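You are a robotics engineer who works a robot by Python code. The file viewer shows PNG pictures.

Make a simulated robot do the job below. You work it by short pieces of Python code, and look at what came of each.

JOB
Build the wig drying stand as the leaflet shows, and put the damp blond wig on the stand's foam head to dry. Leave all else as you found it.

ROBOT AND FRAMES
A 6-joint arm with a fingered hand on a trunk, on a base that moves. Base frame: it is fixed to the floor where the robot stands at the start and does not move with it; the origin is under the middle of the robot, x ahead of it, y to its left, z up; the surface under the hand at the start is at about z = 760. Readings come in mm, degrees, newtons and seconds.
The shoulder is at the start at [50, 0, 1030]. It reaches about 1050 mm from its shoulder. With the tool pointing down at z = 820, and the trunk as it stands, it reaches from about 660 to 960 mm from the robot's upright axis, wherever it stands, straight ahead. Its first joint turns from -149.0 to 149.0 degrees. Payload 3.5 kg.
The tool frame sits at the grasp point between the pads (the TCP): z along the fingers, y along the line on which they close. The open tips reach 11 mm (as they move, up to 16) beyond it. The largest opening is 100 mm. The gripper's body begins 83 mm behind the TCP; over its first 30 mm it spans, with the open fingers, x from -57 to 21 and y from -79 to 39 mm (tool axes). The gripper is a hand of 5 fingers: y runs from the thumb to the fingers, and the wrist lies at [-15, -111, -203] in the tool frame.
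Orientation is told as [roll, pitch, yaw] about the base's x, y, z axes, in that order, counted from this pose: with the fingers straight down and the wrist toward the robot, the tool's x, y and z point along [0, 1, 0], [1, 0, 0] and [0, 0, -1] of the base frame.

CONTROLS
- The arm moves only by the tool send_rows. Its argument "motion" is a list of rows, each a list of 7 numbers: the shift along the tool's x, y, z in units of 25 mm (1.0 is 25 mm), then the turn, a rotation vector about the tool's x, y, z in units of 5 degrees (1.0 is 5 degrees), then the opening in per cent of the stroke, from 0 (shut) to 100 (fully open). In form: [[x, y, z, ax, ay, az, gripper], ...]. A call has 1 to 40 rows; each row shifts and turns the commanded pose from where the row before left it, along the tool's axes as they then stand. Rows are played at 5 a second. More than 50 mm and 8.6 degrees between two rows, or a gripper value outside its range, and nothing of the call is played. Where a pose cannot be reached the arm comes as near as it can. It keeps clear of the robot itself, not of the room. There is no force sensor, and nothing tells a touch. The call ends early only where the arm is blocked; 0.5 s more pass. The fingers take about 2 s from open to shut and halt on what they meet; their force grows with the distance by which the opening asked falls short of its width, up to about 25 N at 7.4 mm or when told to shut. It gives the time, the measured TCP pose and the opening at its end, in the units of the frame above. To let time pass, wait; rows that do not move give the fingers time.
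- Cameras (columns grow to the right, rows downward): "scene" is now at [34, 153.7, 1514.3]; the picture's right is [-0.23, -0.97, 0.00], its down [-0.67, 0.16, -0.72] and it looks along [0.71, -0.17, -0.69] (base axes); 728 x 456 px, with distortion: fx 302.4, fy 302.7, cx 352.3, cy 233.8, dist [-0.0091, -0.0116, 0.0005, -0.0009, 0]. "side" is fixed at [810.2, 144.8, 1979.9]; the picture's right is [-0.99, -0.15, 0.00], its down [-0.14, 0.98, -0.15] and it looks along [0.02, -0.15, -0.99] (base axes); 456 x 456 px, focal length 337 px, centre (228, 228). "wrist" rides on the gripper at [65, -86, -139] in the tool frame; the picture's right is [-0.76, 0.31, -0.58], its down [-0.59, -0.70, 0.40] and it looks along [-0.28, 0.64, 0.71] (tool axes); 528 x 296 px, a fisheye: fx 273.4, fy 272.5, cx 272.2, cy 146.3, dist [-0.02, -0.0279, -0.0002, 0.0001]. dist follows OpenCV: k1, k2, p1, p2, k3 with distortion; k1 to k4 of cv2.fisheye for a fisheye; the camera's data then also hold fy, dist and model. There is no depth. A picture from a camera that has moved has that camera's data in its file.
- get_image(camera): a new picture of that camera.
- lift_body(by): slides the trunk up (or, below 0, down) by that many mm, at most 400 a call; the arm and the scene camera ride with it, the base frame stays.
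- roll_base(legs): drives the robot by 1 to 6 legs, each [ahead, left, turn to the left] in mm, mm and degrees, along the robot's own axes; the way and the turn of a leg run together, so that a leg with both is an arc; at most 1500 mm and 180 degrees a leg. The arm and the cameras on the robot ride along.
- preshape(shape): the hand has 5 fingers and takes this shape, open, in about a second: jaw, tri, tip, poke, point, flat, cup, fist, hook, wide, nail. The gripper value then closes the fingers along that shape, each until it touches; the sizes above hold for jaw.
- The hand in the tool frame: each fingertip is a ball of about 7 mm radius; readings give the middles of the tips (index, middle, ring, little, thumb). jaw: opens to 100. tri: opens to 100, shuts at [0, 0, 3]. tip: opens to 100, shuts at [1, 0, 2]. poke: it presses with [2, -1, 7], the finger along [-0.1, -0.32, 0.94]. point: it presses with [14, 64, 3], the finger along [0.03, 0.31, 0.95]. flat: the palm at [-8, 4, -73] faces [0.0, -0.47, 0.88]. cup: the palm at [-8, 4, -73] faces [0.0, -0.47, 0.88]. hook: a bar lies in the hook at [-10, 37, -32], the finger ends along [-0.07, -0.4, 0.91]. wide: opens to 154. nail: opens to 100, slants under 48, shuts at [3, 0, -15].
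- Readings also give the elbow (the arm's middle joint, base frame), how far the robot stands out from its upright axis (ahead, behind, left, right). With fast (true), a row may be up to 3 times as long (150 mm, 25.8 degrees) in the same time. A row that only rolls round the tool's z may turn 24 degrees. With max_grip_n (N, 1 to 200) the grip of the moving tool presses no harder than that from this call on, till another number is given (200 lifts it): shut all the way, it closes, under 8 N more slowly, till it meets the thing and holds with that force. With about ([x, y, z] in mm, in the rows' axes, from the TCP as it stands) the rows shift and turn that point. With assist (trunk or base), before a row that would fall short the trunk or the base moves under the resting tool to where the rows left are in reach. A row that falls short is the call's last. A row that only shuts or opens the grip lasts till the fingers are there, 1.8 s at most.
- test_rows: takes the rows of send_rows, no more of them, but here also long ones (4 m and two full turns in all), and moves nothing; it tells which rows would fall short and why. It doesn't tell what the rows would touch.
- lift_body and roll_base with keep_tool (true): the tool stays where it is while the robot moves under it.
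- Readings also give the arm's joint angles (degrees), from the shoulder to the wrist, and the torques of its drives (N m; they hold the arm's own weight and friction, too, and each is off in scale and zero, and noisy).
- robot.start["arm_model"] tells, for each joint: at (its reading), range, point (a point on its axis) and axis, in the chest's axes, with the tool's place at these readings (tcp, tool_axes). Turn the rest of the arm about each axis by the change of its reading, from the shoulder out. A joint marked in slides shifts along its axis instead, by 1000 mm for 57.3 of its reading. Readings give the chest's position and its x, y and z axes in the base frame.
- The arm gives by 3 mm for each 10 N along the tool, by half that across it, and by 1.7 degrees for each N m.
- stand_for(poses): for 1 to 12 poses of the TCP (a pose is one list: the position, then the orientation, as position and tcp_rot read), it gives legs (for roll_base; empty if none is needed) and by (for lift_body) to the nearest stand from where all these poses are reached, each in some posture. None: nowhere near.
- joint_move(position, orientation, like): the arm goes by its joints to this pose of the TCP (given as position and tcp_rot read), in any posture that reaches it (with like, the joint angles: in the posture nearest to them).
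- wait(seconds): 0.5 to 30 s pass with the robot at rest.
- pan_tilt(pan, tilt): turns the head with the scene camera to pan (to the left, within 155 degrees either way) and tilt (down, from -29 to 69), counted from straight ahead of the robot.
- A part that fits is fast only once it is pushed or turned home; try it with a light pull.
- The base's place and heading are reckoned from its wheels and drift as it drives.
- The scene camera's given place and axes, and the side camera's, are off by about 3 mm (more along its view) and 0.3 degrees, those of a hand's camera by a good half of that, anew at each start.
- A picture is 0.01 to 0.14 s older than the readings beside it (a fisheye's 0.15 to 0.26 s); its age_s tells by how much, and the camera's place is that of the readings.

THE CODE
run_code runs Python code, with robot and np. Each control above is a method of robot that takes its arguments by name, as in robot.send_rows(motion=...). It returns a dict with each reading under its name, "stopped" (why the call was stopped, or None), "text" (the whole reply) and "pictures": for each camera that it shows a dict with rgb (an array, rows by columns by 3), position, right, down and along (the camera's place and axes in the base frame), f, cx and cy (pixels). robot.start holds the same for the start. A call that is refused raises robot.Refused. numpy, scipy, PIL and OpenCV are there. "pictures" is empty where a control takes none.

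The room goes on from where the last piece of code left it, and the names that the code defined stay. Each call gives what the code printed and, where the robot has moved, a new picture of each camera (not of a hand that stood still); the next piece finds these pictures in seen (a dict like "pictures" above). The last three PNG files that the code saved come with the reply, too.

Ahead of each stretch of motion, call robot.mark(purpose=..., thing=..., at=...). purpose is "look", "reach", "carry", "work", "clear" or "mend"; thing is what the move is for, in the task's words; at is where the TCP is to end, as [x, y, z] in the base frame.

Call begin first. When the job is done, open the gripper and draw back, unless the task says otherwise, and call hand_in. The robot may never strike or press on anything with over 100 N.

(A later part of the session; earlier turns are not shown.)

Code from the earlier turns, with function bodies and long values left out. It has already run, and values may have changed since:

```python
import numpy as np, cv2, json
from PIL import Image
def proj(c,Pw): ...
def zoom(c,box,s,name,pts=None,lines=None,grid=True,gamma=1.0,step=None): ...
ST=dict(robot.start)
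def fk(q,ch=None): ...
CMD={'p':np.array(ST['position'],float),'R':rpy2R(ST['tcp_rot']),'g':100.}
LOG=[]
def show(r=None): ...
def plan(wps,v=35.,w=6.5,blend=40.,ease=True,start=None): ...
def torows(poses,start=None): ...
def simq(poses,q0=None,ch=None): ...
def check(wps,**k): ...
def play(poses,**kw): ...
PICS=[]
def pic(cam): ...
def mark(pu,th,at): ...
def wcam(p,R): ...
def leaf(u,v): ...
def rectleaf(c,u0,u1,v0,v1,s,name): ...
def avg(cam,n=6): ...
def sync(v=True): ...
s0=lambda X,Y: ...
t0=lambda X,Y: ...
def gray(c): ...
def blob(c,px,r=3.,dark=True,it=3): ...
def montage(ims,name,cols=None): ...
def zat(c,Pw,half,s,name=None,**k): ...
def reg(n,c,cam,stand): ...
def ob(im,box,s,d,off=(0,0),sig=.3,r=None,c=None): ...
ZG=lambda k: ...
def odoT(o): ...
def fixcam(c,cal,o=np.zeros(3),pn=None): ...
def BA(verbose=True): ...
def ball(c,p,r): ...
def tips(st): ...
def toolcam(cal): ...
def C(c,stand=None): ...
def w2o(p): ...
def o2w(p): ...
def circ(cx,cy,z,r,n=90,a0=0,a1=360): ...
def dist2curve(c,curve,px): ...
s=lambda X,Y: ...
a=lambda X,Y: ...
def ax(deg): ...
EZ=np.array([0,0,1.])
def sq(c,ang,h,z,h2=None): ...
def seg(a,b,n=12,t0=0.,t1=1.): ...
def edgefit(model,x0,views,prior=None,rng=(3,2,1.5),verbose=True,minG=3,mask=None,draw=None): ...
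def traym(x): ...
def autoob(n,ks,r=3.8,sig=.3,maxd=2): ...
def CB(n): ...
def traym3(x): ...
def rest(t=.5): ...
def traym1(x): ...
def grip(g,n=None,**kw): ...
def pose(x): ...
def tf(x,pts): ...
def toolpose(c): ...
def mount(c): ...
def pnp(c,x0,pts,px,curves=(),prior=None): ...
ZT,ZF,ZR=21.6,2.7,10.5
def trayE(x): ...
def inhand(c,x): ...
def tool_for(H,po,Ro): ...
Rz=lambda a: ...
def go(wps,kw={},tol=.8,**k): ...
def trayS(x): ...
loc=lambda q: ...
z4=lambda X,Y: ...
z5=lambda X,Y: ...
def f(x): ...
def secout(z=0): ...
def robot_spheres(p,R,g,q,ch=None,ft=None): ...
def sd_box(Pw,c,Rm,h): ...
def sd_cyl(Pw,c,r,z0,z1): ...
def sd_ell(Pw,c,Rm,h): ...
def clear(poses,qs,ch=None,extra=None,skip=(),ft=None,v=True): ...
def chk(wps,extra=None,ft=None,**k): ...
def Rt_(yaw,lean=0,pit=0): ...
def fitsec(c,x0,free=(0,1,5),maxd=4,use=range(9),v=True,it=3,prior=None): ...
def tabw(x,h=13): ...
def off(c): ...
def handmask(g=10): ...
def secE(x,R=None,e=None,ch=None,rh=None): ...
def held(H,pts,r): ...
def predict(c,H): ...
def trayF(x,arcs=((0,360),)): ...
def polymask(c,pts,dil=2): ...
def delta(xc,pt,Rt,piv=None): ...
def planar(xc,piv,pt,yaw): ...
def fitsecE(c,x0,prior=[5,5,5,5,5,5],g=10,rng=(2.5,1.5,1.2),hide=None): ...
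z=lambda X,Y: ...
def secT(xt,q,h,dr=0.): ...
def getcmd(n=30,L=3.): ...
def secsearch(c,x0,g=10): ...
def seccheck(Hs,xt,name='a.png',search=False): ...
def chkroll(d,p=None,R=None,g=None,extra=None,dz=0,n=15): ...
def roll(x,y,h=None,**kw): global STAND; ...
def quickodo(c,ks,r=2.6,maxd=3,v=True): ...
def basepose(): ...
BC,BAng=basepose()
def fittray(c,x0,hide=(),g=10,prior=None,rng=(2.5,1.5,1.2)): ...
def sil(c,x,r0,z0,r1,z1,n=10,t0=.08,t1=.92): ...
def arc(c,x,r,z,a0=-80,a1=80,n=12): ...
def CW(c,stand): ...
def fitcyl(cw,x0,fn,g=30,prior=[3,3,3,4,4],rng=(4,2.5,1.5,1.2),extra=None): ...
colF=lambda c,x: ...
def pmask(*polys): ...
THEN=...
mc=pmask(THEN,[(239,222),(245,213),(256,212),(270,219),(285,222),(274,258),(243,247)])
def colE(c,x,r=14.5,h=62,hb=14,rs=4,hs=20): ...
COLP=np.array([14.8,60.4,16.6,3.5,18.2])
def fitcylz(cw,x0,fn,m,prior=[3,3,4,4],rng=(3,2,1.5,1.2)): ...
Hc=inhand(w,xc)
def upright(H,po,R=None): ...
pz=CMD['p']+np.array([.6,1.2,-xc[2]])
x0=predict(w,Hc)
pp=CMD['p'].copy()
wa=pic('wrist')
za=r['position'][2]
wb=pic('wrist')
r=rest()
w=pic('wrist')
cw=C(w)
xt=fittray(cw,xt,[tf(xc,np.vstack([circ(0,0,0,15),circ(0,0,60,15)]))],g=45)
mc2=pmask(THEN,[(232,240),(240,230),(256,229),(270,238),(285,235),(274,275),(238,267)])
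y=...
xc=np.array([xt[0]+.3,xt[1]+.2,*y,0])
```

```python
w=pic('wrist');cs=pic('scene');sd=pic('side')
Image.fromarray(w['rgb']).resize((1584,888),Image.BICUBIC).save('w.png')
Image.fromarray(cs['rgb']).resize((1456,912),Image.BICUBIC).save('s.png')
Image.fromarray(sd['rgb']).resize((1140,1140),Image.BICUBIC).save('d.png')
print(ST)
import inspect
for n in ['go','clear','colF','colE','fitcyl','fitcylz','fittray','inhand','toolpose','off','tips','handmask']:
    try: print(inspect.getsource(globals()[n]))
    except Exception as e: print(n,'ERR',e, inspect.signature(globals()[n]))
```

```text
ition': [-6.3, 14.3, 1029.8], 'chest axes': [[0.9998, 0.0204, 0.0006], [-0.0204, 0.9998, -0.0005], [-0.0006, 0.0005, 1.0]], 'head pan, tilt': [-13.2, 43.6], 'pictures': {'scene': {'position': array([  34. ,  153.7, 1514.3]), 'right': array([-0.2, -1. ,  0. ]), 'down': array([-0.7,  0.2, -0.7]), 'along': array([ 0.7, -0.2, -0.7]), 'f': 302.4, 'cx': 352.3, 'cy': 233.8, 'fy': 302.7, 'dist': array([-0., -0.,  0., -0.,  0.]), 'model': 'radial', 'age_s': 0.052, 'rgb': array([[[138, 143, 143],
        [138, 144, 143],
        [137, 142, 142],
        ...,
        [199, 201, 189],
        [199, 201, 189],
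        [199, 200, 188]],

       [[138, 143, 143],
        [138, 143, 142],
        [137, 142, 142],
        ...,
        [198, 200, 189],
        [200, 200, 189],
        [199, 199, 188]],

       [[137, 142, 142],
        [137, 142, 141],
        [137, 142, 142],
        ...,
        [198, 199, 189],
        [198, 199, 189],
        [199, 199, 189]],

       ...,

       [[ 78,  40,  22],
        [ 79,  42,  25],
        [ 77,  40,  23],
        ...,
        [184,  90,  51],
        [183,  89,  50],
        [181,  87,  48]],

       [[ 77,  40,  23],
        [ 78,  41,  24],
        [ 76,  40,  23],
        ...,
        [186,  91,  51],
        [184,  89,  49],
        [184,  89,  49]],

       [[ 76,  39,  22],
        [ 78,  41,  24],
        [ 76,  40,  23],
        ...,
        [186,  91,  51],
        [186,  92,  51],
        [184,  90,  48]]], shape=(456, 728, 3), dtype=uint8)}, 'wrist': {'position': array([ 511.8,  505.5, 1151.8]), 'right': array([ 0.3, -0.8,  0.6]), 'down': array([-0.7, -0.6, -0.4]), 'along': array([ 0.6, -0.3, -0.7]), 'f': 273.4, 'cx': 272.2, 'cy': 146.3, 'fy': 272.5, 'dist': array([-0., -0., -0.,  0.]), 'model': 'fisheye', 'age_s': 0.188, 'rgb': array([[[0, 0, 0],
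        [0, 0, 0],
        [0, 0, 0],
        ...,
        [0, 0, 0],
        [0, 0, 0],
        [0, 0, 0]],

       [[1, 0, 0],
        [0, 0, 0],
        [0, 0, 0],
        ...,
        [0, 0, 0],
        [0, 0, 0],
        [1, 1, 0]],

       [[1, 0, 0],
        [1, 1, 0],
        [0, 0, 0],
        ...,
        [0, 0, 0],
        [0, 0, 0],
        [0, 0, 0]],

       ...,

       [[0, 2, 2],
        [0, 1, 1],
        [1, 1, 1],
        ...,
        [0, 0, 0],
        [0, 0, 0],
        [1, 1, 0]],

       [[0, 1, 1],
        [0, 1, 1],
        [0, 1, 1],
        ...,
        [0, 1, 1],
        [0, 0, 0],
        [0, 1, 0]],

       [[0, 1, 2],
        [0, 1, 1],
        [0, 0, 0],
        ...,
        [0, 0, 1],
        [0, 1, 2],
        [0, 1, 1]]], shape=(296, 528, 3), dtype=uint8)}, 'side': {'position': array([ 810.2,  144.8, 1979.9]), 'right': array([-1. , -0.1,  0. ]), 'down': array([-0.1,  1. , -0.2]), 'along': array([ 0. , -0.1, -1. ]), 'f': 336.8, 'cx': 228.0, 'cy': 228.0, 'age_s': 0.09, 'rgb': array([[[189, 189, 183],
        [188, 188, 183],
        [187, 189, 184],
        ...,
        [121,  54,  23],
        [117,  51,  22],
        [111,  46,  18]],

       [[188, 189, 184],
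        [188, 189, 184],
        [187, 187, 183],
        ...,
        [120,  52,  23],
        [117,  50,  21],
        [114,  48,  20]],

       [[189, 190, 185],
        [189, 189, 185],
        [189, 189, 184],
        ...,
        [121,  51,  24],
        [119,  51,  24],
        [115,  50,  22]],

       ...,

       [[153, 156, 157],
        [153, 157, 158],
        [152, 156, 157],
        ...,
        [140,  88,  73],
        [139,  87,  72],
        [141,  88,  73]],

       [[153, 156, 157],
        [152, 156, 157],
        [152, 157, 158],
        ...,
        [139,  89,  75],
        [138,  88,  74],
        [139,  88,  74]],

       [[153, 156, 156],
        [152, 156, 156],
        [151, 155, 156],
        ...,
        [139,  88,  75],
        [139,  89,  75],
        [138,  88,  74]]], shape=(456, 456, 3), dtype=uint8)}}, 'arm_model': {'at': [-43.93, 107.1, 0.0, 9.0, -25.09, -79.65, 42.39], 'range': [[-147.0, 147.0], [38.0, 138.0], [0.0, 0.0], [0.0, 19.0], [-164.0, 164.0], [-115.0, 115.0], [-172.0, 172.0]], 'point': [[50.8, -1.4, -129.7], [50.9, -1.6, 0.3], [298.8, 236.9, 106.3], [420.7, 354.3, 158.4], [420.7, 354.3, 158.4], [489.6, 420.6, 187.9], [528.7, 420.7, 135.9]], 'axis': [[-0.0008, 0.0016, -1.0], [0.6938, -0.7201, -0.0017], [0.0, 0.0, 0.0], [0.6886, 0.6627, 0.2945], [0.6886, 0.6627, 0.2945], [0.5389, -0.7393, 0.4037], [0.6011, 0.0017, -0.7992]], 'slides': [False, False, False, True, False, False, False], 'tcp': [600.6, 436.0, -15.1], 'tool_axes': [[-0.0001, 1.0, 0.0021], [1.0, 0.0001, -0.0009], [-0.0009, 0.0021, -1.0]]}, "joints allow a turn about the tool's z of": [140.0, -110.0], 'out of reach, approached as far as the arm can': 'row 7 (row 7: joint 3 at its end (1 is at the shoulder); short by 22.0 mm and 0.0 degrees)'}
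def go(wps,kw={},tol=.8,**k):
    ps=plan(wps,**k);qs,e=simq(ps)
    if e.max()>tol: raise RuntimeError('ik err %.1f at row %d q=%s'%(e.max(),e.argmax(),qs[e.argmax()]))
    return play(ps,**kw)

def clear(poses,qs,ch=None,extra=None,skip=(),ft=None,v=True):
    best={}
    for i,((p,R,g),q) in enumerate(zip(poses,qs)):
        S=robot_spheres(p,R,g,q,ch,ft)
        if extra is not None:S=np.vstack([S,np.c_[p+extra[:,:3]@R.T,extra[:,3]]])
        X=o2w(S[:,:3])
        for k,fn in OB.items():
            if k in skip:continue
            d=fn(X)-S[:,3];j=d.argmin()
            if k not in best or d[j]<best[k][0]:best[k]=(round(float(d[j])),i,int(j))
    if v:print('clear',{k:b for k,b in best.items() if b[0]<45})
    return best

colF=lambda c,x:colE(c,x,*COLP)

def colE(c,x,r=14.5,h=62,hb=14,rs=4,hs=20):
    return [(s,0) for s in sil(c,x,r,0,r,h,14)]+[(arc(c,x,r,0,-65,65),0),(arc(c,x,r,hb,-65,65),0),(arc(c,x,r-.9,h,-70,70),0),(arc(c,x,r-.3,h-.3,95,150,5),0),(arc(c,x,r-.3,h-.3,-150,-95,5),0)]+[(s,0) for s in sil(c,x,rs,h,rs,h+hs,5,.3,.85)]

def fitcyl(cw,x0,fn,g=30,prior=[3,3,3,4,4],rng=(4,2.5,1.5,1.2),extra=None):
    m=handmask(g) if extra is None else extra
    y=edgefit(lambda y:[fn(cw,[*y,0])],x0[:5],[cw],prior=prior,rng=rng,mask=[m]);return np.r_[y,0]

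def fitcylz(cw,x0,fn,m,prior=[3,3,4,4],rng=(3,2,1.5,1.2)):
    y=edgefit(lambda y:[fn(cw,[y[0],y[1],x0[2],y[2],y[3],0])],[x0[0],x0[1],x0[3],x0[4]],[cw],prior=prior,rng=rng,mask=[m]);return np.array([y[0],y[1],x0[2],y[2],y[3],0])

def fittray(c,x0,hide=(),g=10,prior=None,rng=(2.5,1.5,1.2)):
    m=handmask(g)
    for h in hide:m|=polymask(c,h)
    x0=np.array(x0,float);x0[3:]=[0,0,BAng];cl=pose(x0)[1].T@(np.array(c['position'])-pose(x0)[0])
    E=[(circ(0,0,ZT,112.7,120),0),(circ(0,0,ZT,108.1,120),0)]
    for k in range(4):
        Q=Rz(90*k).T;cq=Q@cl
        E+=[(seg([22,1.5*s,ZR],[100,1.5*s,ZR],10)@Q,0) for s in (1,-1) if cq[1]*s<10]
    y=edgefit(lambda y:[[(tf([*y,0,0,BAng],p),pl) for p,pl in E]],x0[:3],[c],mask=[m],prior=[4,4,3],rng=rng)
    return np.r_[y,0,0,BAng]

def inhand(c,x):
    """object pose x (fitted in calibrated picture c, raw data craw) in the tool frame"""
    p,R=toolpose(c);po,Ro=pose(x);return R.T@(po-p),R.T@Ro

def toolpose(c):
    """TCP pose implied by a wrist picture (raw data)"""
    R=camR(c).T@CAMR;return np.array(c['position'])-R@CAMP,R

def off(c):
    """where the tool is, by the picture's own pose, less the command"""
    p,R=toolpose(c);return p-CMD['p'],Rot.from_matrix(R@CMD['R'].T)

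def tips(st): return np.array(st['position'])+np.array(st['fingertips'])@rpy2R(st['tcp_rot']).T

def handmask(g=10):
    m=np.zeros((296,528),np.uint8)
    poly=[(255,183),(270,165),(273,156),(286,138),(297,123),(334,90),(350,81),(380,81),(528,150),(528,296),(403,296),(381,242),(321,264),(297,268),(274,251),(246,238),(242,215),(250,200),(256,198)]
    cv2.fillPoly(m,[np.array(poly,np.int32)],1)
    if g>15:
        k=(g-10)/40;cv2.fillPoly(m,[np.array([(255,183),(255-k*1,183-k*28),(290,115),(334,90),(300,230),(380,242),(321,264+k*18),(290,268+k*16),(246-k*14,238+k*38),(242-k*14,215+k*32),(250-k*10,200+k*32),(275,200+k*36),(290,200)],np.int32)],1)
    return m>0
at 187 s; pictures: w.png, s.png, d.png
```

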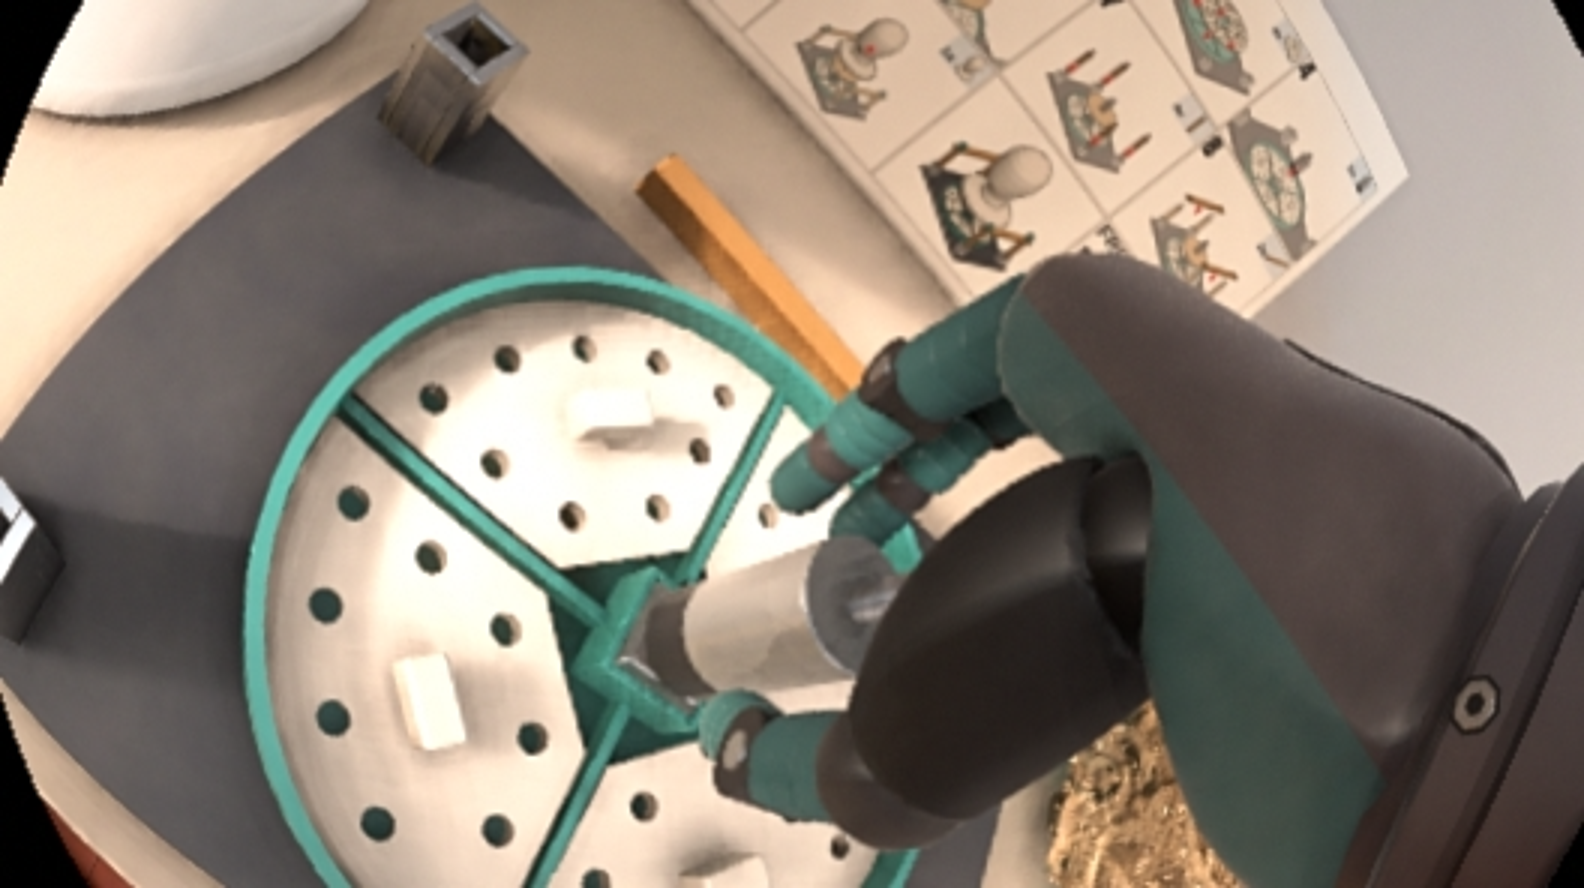

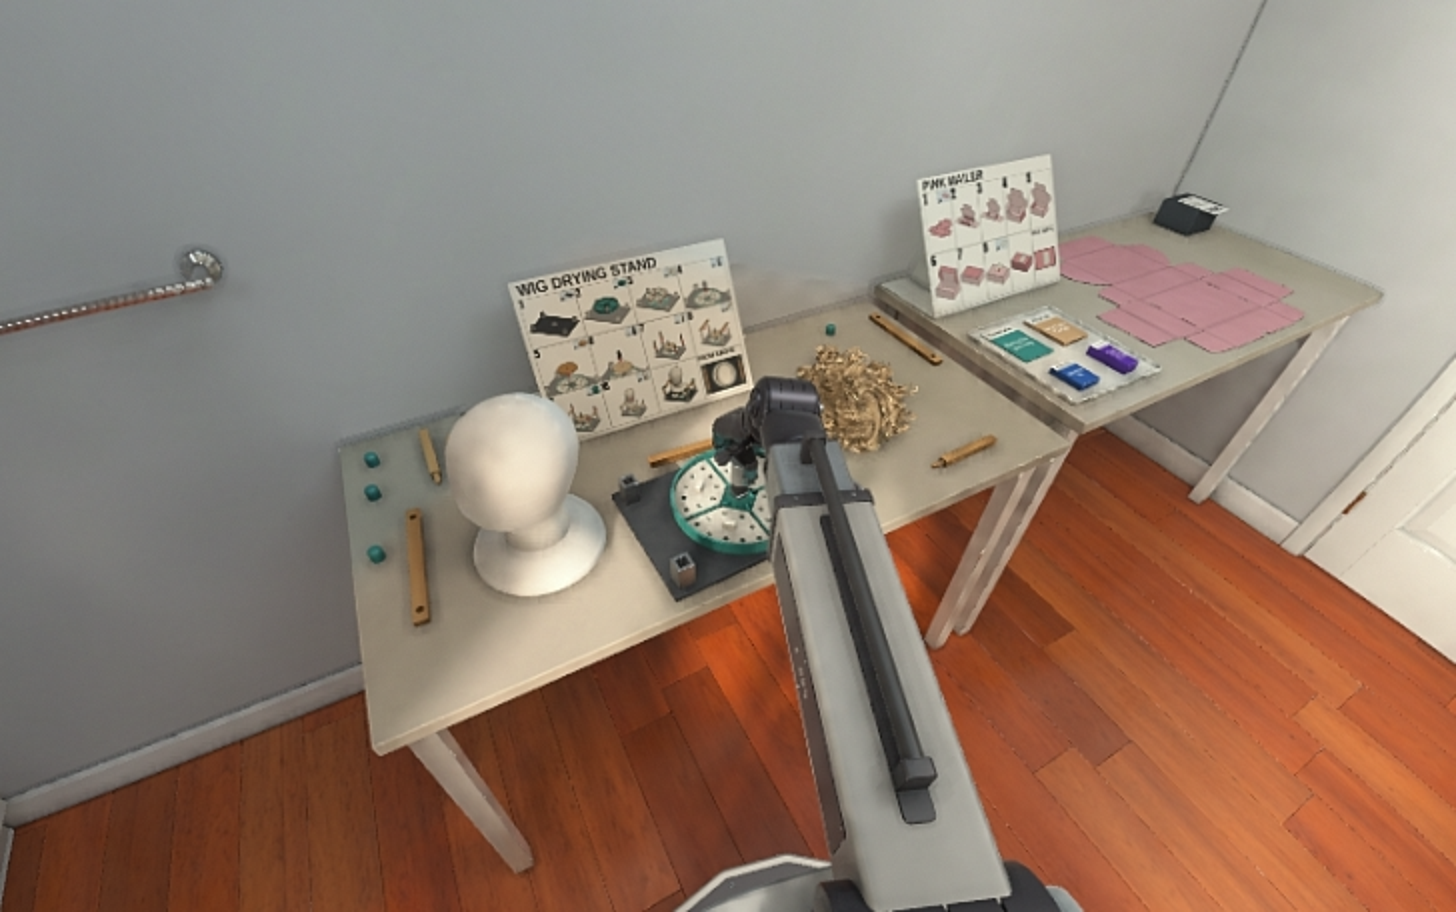

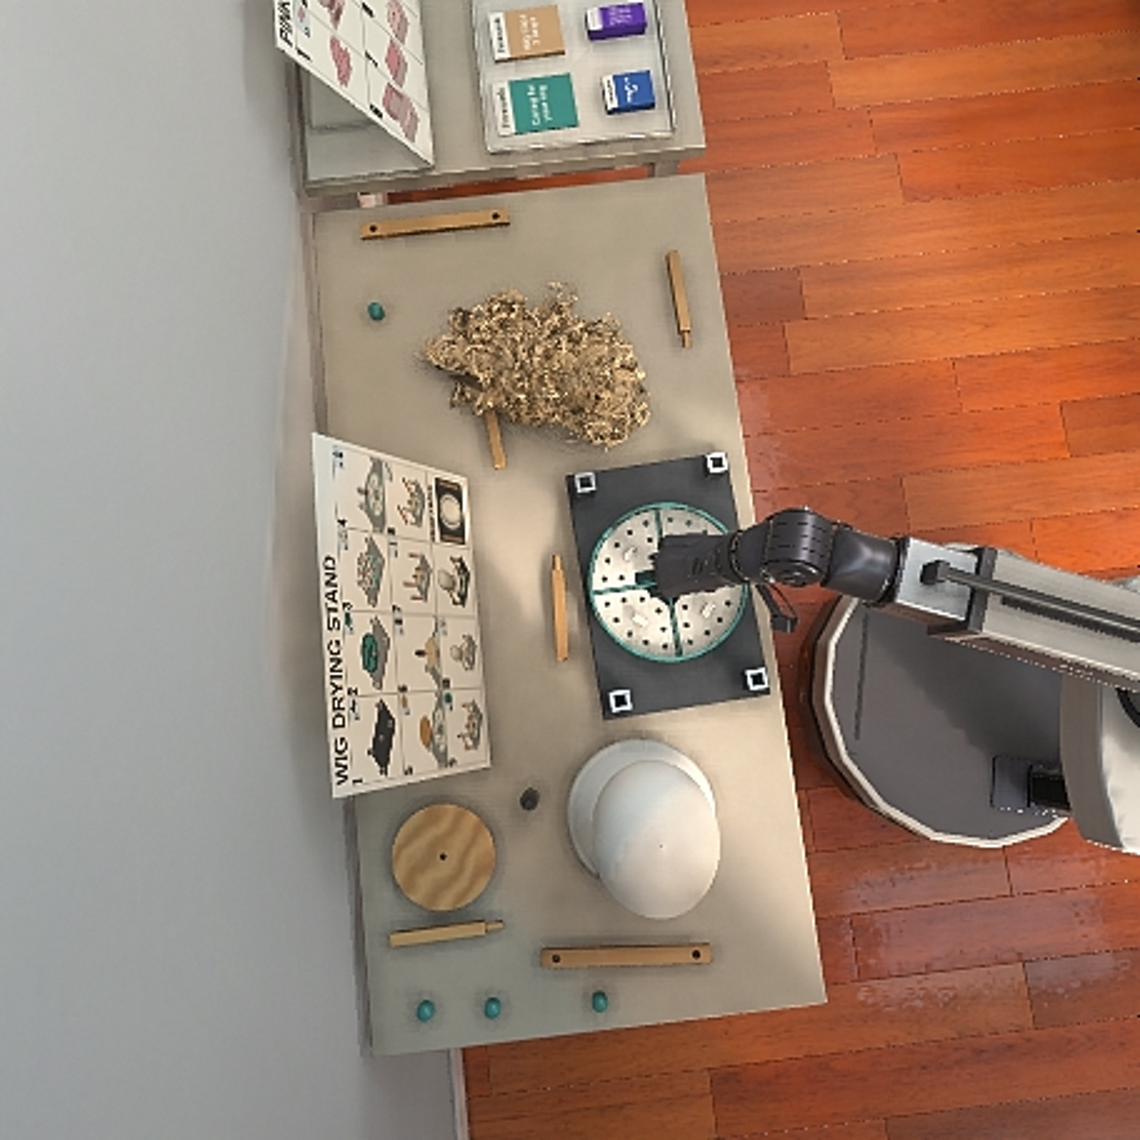

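```python
print({k:v for k,v in ST.items() if k not in('pictures','arm_model','text')})
for L in LOG[-12:]:
    print(L['time_s'],L['position'],L['tcp_rot'],L['gripper_width'],L.get('fingertips'),L.get('joint torques'))
cw=C(w);print(xt,COLP)
xt=fittray(cw,xt,g=42)
xc=fitcyl(cw,np.array([690.3,-28.8,807,0,0,0]),colF,g=42)
zoom(cw,(170,140,330,280),8,'z.png',lines=[e[0] for e in colF(cw,xc)],grid=False)
zoom(cw,(170,140,330,280),8,'z2.png',grid=False,gamma=.7)
print(off(w)[0])
```

```text
{'stopped': None, 'time_s': 187.4, 'position': [688.5, -22.8, 854.4], 'tcp_rot': [-7.4, 0.1, 18.0], 'gripper_width': 42.6, 'shape': 'tri', 'fingertips': [[9.1, 28.4, 4.2], [-9.1, 28.5, 4.1], [-23.9, -15.7, -40.1], [-33.1, -16.3, -48.5], [0.4, -29.7, 3.3]], 'joint angles': [7.7, 93.0, 0.0, 3.5, 10.7, -56.8, -29.9], 'joint torques': [0.35, 15.2, -0.84, 0.3, 0.25, 0.85, -0.02], 'elbow': [479.5, -35.4, 1054.8], 'trunk travel left (down, up)': [-525.0, 185.0], 'robot x, y, heading': [-6.0, 8.1, 1.4], 'stands out': [756.0, 311.0, 310.0, 310.0], 'chest position': [-6.3, 14.3, 1029.8], 'chest axes': [[0.9998, 0.0204, 0.0006], [-0.0204, 0.9998, -0.0005], [-0.0006, 0.0005, 1.0]], 'head pan, tilt': [-13.2, 43.6], "joints allow a turn about the tool's z of": [140.0, -110.0], 'out of reach, approached as far as the arm can': 'row 7 (row 7: joint 3 at its end (1 is at the shoulder); short by 22.0 mm and 0.0 degrees)'}
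176.4 [853.9, -97.2, 898.2] [-10.0, -0.1, 17.9] 19.0 [[9.2, 15.0, 4.4], [-10.0, 18.5, 3.9], [-22.4, -18.7, -55.1], [-32.2, -17.2, -63.3], [0.1, -17.6, 1.1]] [0.29, 20.19, -0.93, 2.17, 0.31, 0.96, -0.02]
178.9 [689.2, -25.5, 874.7] [-7.4, 0.0, 17.9] 19.0 [[9.1, 13.4, 4.0], [-10.0, 18.5, 3.9], [-22.8, -20.2, -54.6], [-32.2, -17.2, -63.3], [-0.7, -18.2, 1.5]] [-0.08, 16.32, -0.83, 1.7, 0.26, 0.88, 0.01]
179.4 [689.5, -25.2, 875.0] [-7.4, 0.1, 17.9] 19.0 [[9.1, 13.4, 4.0], [-10.0, 18.5, 3.9], [-22.8, -20.2, -54.6], [-32.2, -17.2, -63.3], [-0.7, -18.2, 1.5]] [0.28, 15.95, -0.89, 1.66, 0.3, 0.96, -0.01]
180.9 [688.0, -23.9, 856.8] [-7.4, 0.1, 17.9] 21.0 [[9.1, 14.3, 3.3], [-10.3, 18.6, 3.0], [-22.8, -20.2, -54.6], [-32.2, -17.2, -63.3], [0.4, -17.8, 3.0]] [0.72, 16.36, -0.89, -0.33, 0.08, 0.64, -0.02]
181.4 [688.0, -23.9, 856.9] [-7.4, 0.0, 18.1] 21.0 [[9.1, 14.3, 3.3], [-10.3, 18.6, 3.0], [-22.8, -20.2, -54.6], [-32.2, -17.2, -63.3], [0.4, -17.8, 3.0]] [1.25, 16.01, -0.84, -0.19, 0.01, 0.78, -0.03]
182.6 [688.1, -22.8, 853.0] [-7.4, -0.2, 17.9] 22.4 [[9.1, 14.3, 3.3], [-10.3, 18.6, 3.0], [-22.8, -20.2, -54.6], [-32.2, -17.2, -63.3], [-0.7, -17.6, 1.4]] [1.51, 1.08, -0.94, 0.95, -0.92, -1.21, -0.2]
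183.1 [688.1, -22.7, 852.7] [-7.5, -0.3, 18.0] 22.4 [[7.9, 13.0, 2.6], [-10.3, 18.6, 3.0], [-22.8, -20.2, -54.6], [-32.2, -17.2, -63.3], [-0.7, -17.6, 1.4]] [1.88, 1.91, -0.9, 1.0, -0.98, -1.14, -0.17]
184.2 [689.2, -23.0, 854.6] [-7.3, 0.2, 18.1] 20.5 [[7.8, 14.2, 4.0], [-10.1, 19.5, 4.9], [-22.8, -20.2, -54.6], [-32.2, -17.2, -63.3], [1.1, -17.8, 1.8]] [2.37, 19.75, -0.85, 4.45, 0.03, 2.38, -0.11]
184.7 [689.2, -23.0, 854.6] [-7.3, 0.2, 18.1] 20.5 [[7.8, 14.2, 4.0], [-10.1, 19.5, 4.9], [-22.8, -20.2, -54.6], [-32.2, -17.2, -63.3], [1.1, -17.8, 1.8]] [2.07, 19.48, -0.81, 4.1, -0.05, 2.28, -0.06]
185.2 [688.9, -22.9, 853.9] [-7.4, 0.1, 18.0] 20.1 [[7.8, 14.2, 4.0], [-10.1, 19.5, 4.9], [-22.8, -20.2, -54.6], [-32.2, -17.2, -63.3], [-0.3, -16.9, 1.3]] [1.76, 16.56, -0.94, 0.31, -0.14, 1.17, -0.1]
186.9 [688.5, -22.8, 854.4] [-7.4, 0.1, 18.0] 43.0 [[7.9, 28.1, 4.4], [-9.1, 28.5, 4.1], [-23.9, -17.0, -42.0], [-33.3, -15.9, -50.2], [0.4, -29.7, 3.3]] [0.29, 15.2, -0.83, 0.77, 0.26, 0.85, -0.02]
187.4 [688.5, -22.8, 854.4] [-7.4, 0.1, 18.0] 42.6 [[9.1, 28.4, 4.2], [-9.1, 28.5, 4.1], [-23.9, -15.7, -40.1], [-33.1, -16.3, -48.5], [0.4, -29.7, 3.3]] [0.35, 15.2, -0.84, 0.3, 0.25, 0.85, -0.02]
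[689.9 -29.  775.5   0.    0.   17.5] [14.8 60.4 16.6  3.5 18.2]
fit [689.92, -28.99, 775.54] sd [0.08, 0.06, 0.14] n 129 med px 0.18
fit [689.86, -28.45, 806.18, 0.74, 2.0] sd [0.79, 0.44, 1.56, 0.43, 0.65] n 28 med px 0.08
[-0.5  0.1 -1.3]
at 187 s; pictures: z.png, z2.png
```

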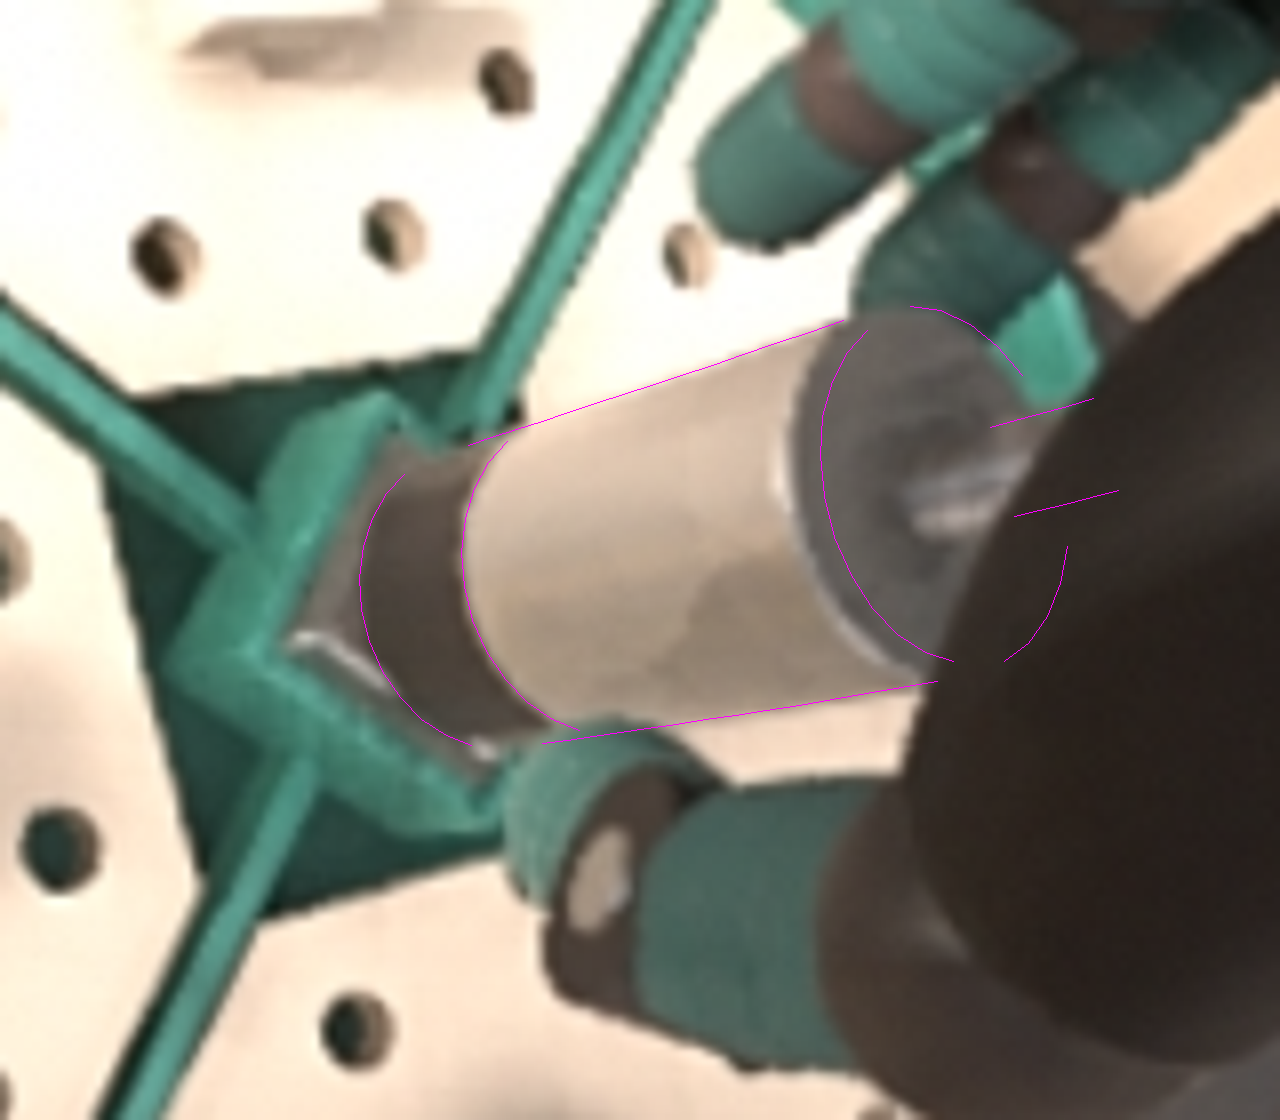

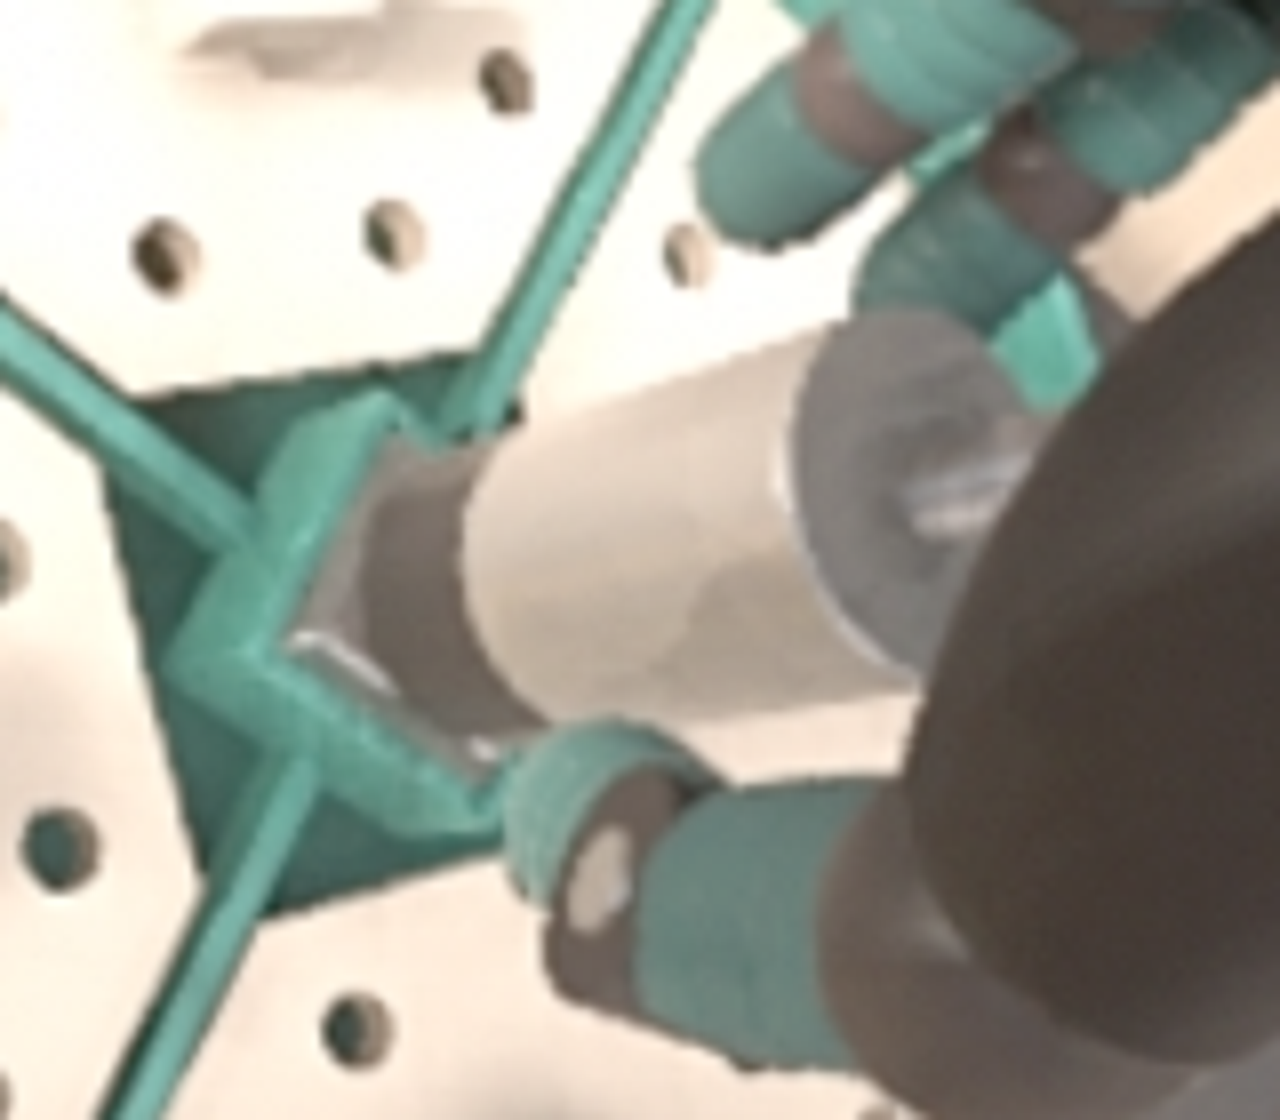

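```python
m=np.zeros((296,528),np.uint8)
box=(170,140,330,280)
def PM(box,s,P): return np.array([[box[0]+x/s-.5,box[1]+y/s-.5] for x,y in P]).round().astype(np.int32)
cv2.fillPoly(m,[PM(box,8,[(500,760),(560,715),(640,705),(740,770),(890,760),(915,660),(990,490),(1080,370),(1280,190),(1280,1120),(480,1120)])],1)
m=m>0
xc=fitcyl(cw,np.array([689.9,-28.8,806.5,0,0,0]),colF,extra=m,rng=(5,3,1.5,1.2))
print(xc-xt)
xcz=edgefit(lambda y:[colF(cw,[xt[0],xt[1],y[0],y[1],y[2],0])],[806.5,0,0],[cw],prior=[5,4,4],rng=(5,3,1.5,1.2),mask=[m])
L=[e[0] for e in colF(cw,xc)]
for zz,sd_ in ((24.5,15),):
    L.append(tf(xt,np.array([[-1,-1,0],[1,-1,0],[1,1,0],[-1,1,0],[-1,-1,0]])*sd_+[0,0,zz]))
zoom(cw,box,8,'z.png',lines=L,grid=False)
print([ (i,p['cam'],p['st']['time_s']) for i,p in enumerate(PICS)][-40:])
```

```text
fit [689.91, -28.8, 807.29, -1.04, -0.71] sd [0.27, 0.17, 0.43, 0.17, 0.2] n 59 med px 0.26
[ -0.    0.2  31.7  -1.   -0.7 -17.5]
fit [807.49, -1.3, -0.86] sd [0.29, 0.12, 0.21] n 55 med px 0.22
[(26, 'wrist', 66.0), (27, 'wrist', 73.6), (28, 'wrist', 79.0), (29, 'wrist', 84.4), (30, 'wrist', 84.4), (31, 'wrist', 86.3), (32, 'wrist', 87.6), (33, 'wrist', 89.1), (34, 'wrist', 96.0), (35, 'wrist', 98.9), (36, 'side', 98.9), (37, 'wrist', 103.7), (38, 'scene', 105.9), (39, 'side', 105.9), (40, 'wrist', 105.9), (41, 'side', 114.7), (42, 'wrist', 118.8), (43, 'wrist', 121.1), (44, 'wrist', 121.6), (45, 'wrist', 127.1), (46, 'wrist', 132.1), (47, 'wrist', 134.3), (48, 'wrist', 135.9), (49, 'wrist', 143.6), (50, 'scene', 143.6), (51, 'wrist', 145.8), (52, 'wrist', 151.1), (53, 'wrist', 158.8), (54, 'wrist', 161.2), (55, 'wrist', 163.2), (56, 'wrist', 170.1), (57, 'wrist', 176.4), (58, 'wrist', 179.4), (59, 'wrist', 181.4), (60, 'wrist', 183.1), (61, 'wrist', 184.7), (62, 'wrist',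 187.4), (63, 'wrist', 187.4), (64, 'scene', 187.4), (65, 'side', 187.4)]
at 187 s; pictures: z.png
```

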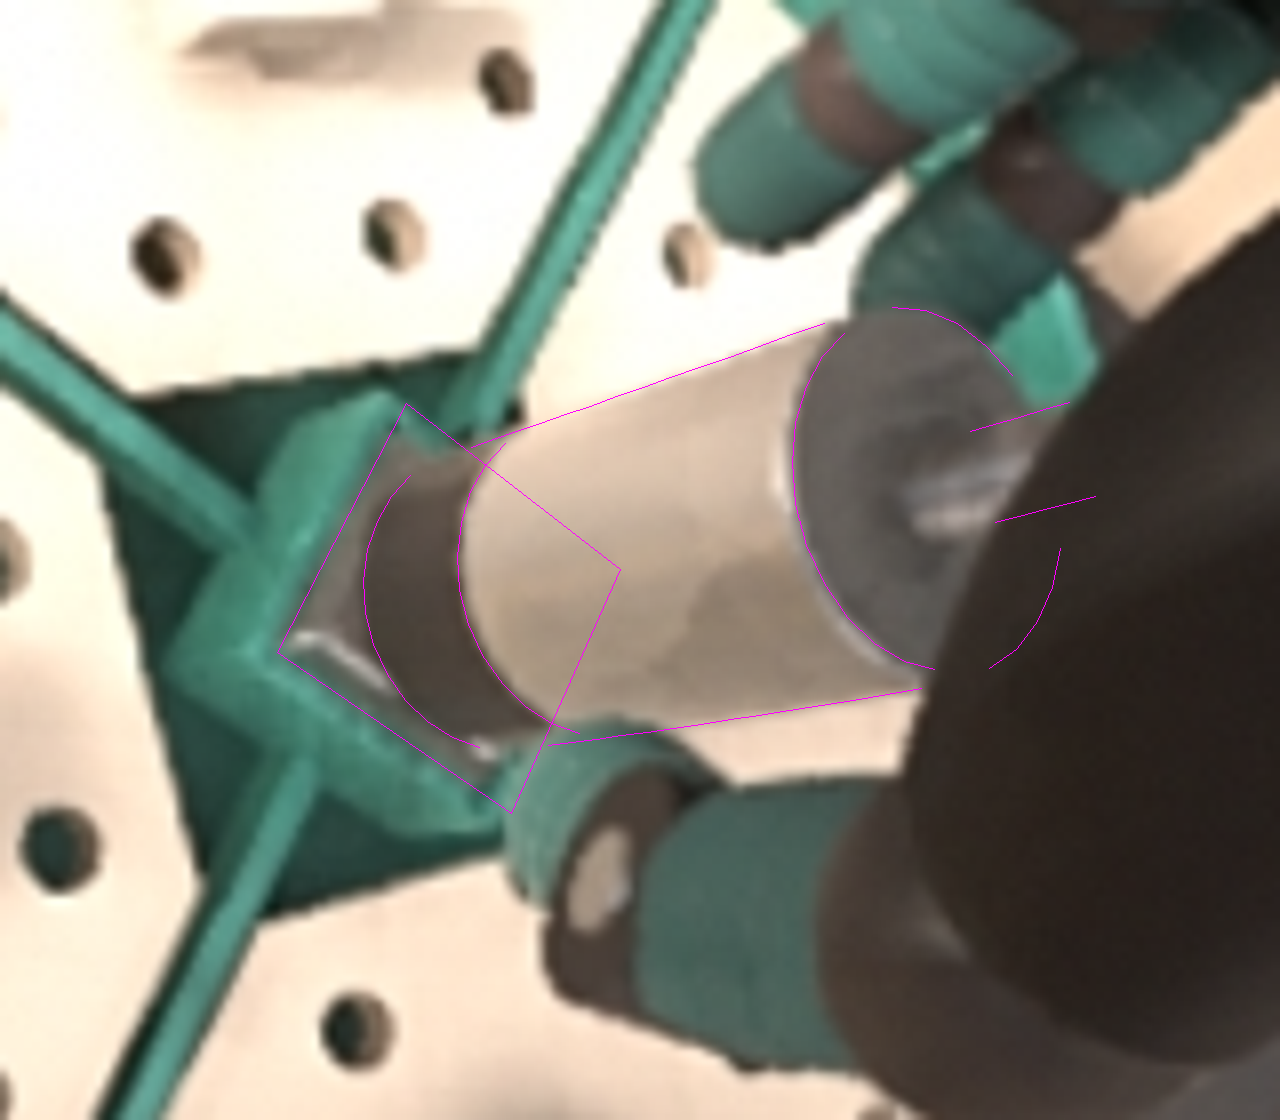

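```python
AXc=np.array([689.9,-28.6,0])
def twistpose(A,yaw,z,oy=1.0,ox=0.):
    R=Rt_(yaw);return np.array([A[0],A[1],z])+R@np.array([ox,oy,0]),R
p0,R0_=twistpose(AXc,22,851.)
tw=[(*twistpose(AXc,y,z),0) for y,z in zip(np.linspace(22,-100,17)[1:],np.r_[850,849,np.linspace(848.3,846.5,14)])]
chk([(p0,R0_,42)]+[(p,R,30) for p,R,g in tw],v=40,w=8)
mark('work','steel column',tw[-1][0])
go([(p0,R0_,36)],v=10,w=4)
grip(0,25);rest();w0=pic('wrist');print(ST['joint torques'],ST['fingertips'])
```

```text
18 rows; max ik err 0.0 qmin [  -5.    91.7    0.     3.2  -37.  -100.9  -35.4] qmax [ 11.   92.8   0.    9.9  20.3 -55.3 101.9] max step [ 1.8  0.4  0.   0.9  7.   4.9 11.6] end [  -4.9   91.7    0.     9.9  -36.2 -100.9  101.9]
clear {'stud': (28, 17, 11)}
t 188.7 stop None pos [689.8 -29.2 851.1] rot [-0.2, 0.0, 22.0] w 35.1 | err [-1.  -1.   0.1] [-0.2 -0.1 -0. ] q [11.3, 92.5, 0.0, 4.5, 21.1, -61.6, -37.1] base [-6.0, 8.1, 1.4] chz 1029.8
t 190.0 stop None pos [689.5 -28.8 850.8] rot [-0.2, 0.0, 22.0] w 20.8 | err [-1.3 -0.6 -0.2] [-0.2 -0.1 -0. ] q [11.3, 92.5, 0.0, 4.5, 21.1, -61.5, -37.2] base [-6.0, 8.1, 1.4] chz 1029.8
tips [[9.4, 18.1, 2.9], [-9.7, 18.1, 4.2], [-23.0, -18.2, -45.6], [-31.3, -16.9, -55.4], [1.8, -18.2, 2.1]]
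t 190.5 stop None pos [690.  -29.3 851. ] rot [-0.3, -0.2, 22.0] w 20.2 | err [-0.8 -1.1  0. ] [-0.2 -0.3 -0. ] q [11.3, 92.5, 0.0, 4.5, 21.1, -61.5, -37.1] base [-6.0, 8.1, 1.4] chz 1029.8
[0.2, 16.05, -0.84, 0.56, 0.46, 0.78, -0.03] [[9.6, 17.9, 4.3], [-7.9, 18.6, 4.6], [-23.5, -19.8, -51.8], [-31.4, -17.3, -61.1], [1.6, -18.8, 3.3]]
at 190 s; pictures: scene, wrist, side
```

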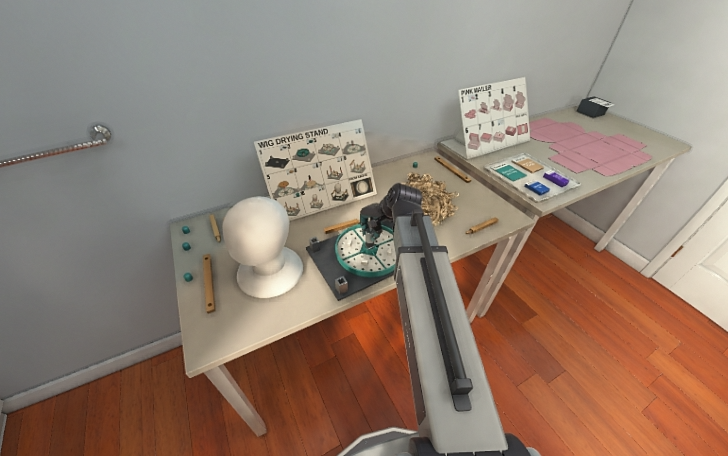

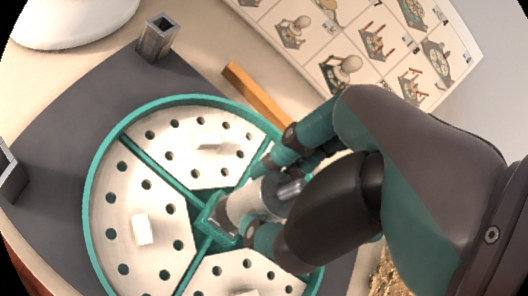

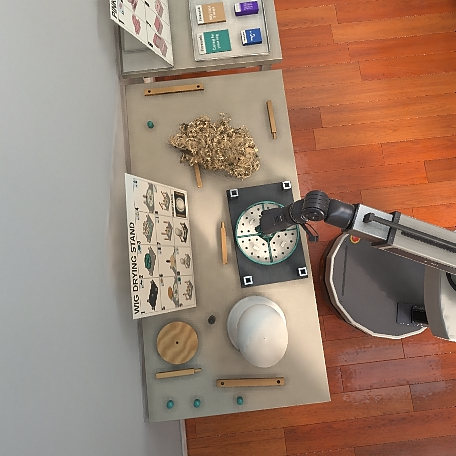

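```python
r=play(tw);print(ST['joint torques'])
rest();w1=pic('wrist');print(ST['joint torques'],ST['fingertips'])
def colh(w,g=20,draw='z.png',x0=None):
    cw=C(w);xt_=fittray(cw,xt,g=g)
    q=proj(cw,[xt_[:3]+[0,0,55]])[0];box=(q[0]-70,q[1]-55,q[0]+70,q[1]+65)
    m=handmask(g)
    y=edgefit(lambda y:[[(arc(cw,[xt_[0],xt_[1],y[0],0,0,0],14.8,h,-45,45),0) for h in (0,16.6)]],[(x0 or 31)+xt_[2]],[cw],prior=[8],rng=(5,3,1.5))
    x=[xt_[0],xt_[1],y[0],0,0,0];print('h',y[0]-xt_[2])
    return zoom(cw,box,6,draw,lines=[e[0] for e in colF(cw,x)],grid=False,gamma=.8)
i0=colh(w0,draw=None);i1=colh(w1,draw=None)
im=Image.new('RGB',(i0.width*2,i0.height));im.paste(i0,(0,0));im.paste(i1,(i0.width,0));im.save('z.png')
```

```text
t 194.1 stop None pos [693.5 -27.4 849.9] rot [0.6, -0.2, -99.8] w 19.8 | err [3.8 2.2 3.4] [-0.3 -0.6  0.2] q [-4.9, 92.0, 0.0, 10.0, -36.4, -100.6, 102.0] base [-5.9, 8.1, 1.4] chz 1029.8
[2.63, 12.74, -0.85, -8.98, -0.6, -2.07, -0.23]
t 194.6 stop None pos [693.6 -27.5 849.9] rot [0.5, -0.2, -99.8] w 19.7 | err [3.9 2.1 3.4] [-0.3 -0.5  0.2] q [-4.9, 92.0, 0.0, 10.1, -36.4, -100.7, 101.9] base [-5.9, 8.1, 1.4] chz 1029.8
[2.24, 13.04, -0.87, -8.45, -0.58, -2.11, -0.28] [[10.1, 16.9, 2.1], [-11.0, 17.6, 3.9], [-23.0, -19.9, -54.8], [-32.2, -17.6, -63.1], [0.5, -18.9, 2.9]]
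fit [692.38, -28.37, 776.66] sd [0.05, 0.05, 0.09] n 129 med px 0.10
fit [807.89] sd [0.17] n 23 med px 0.34
h 31.229460494376895
fit [690.6, -31.97, 772.76] sd [0.08, 0.1, 0.14] n 80 med px 0.29
fit [798.46] sd [0.23] n 20 med px 0.43
h 25.702509143595535
at 195 s; pictures: scene, wrist, side, z.png
```

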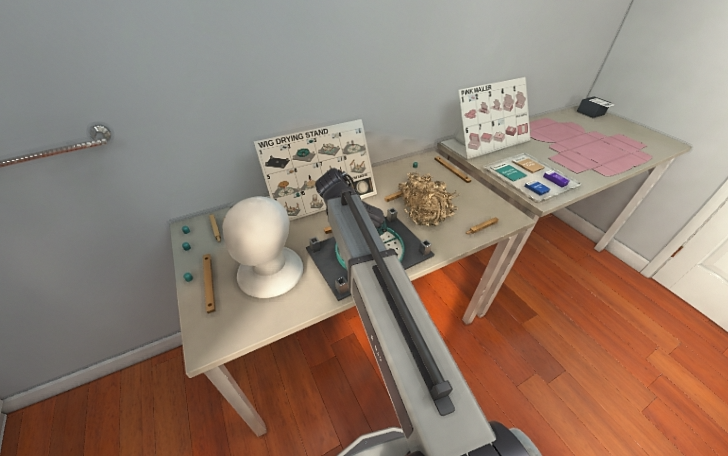

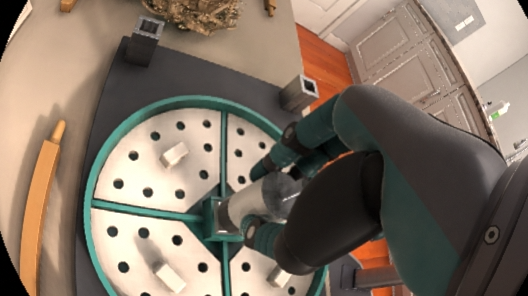

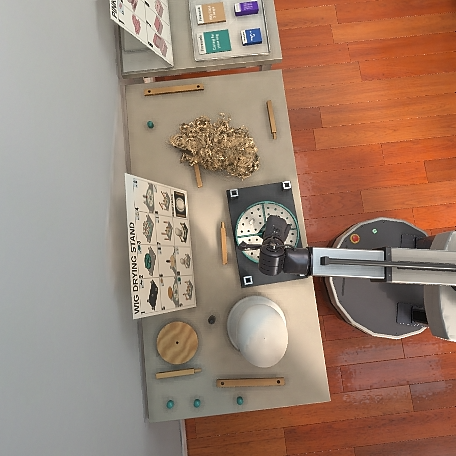

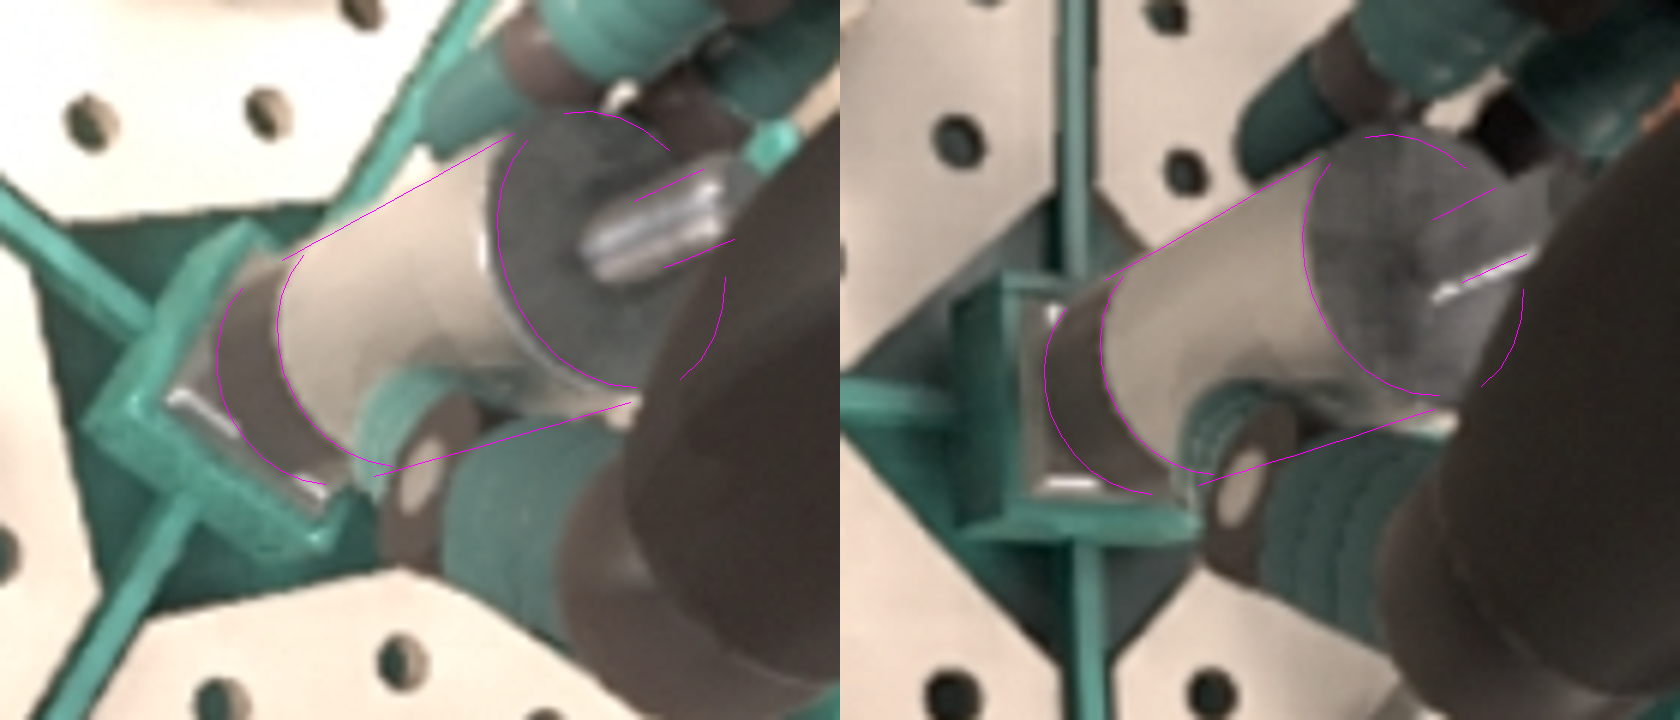

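```python
cw=C(w1)
x1=fittray(cw,[693,-28,775.5,0,0,0],g=20,rng=(6,4,2.5,1.5,1.2))
E=[tf(x1,circ(0,0,ZT,112.7,120)),tf(x1,circ(0,0,ZT,108.1,120))]
for k in range(4):
    Q=Rz(90*k).T
    E+=[tf(x1,seg([22,1.5*s_,ZR],[100,1.5*s_,ZR],10)@Q) for s_ in (1,-1)]
zoom(cw,(60,60,360,296),4,'z.png',lines=E,grid=False)
print(off(w1),off(w0))
```

```text
fit [693.76, -28.6, 775.87] sd [0.04, 0.07, 0.09] n 123 med px 0.12
(array([4.3, 0.1, 3. ]), Rotation.from_matrix(array([[ 1., -0., -0.],
                            [ 0.,  1.,  0.],
                            [ 0., -0.,  1.]]))) (array([3.4, 1.5, 4.8]), Rotation.from_matrix(array([[-0.5, -0.8, -0. ],
                            [ 0.8, -0.5,  0. ],
                            [-0. , -0. ,  1. ]])))
at 195 s; pictures: z.png
```

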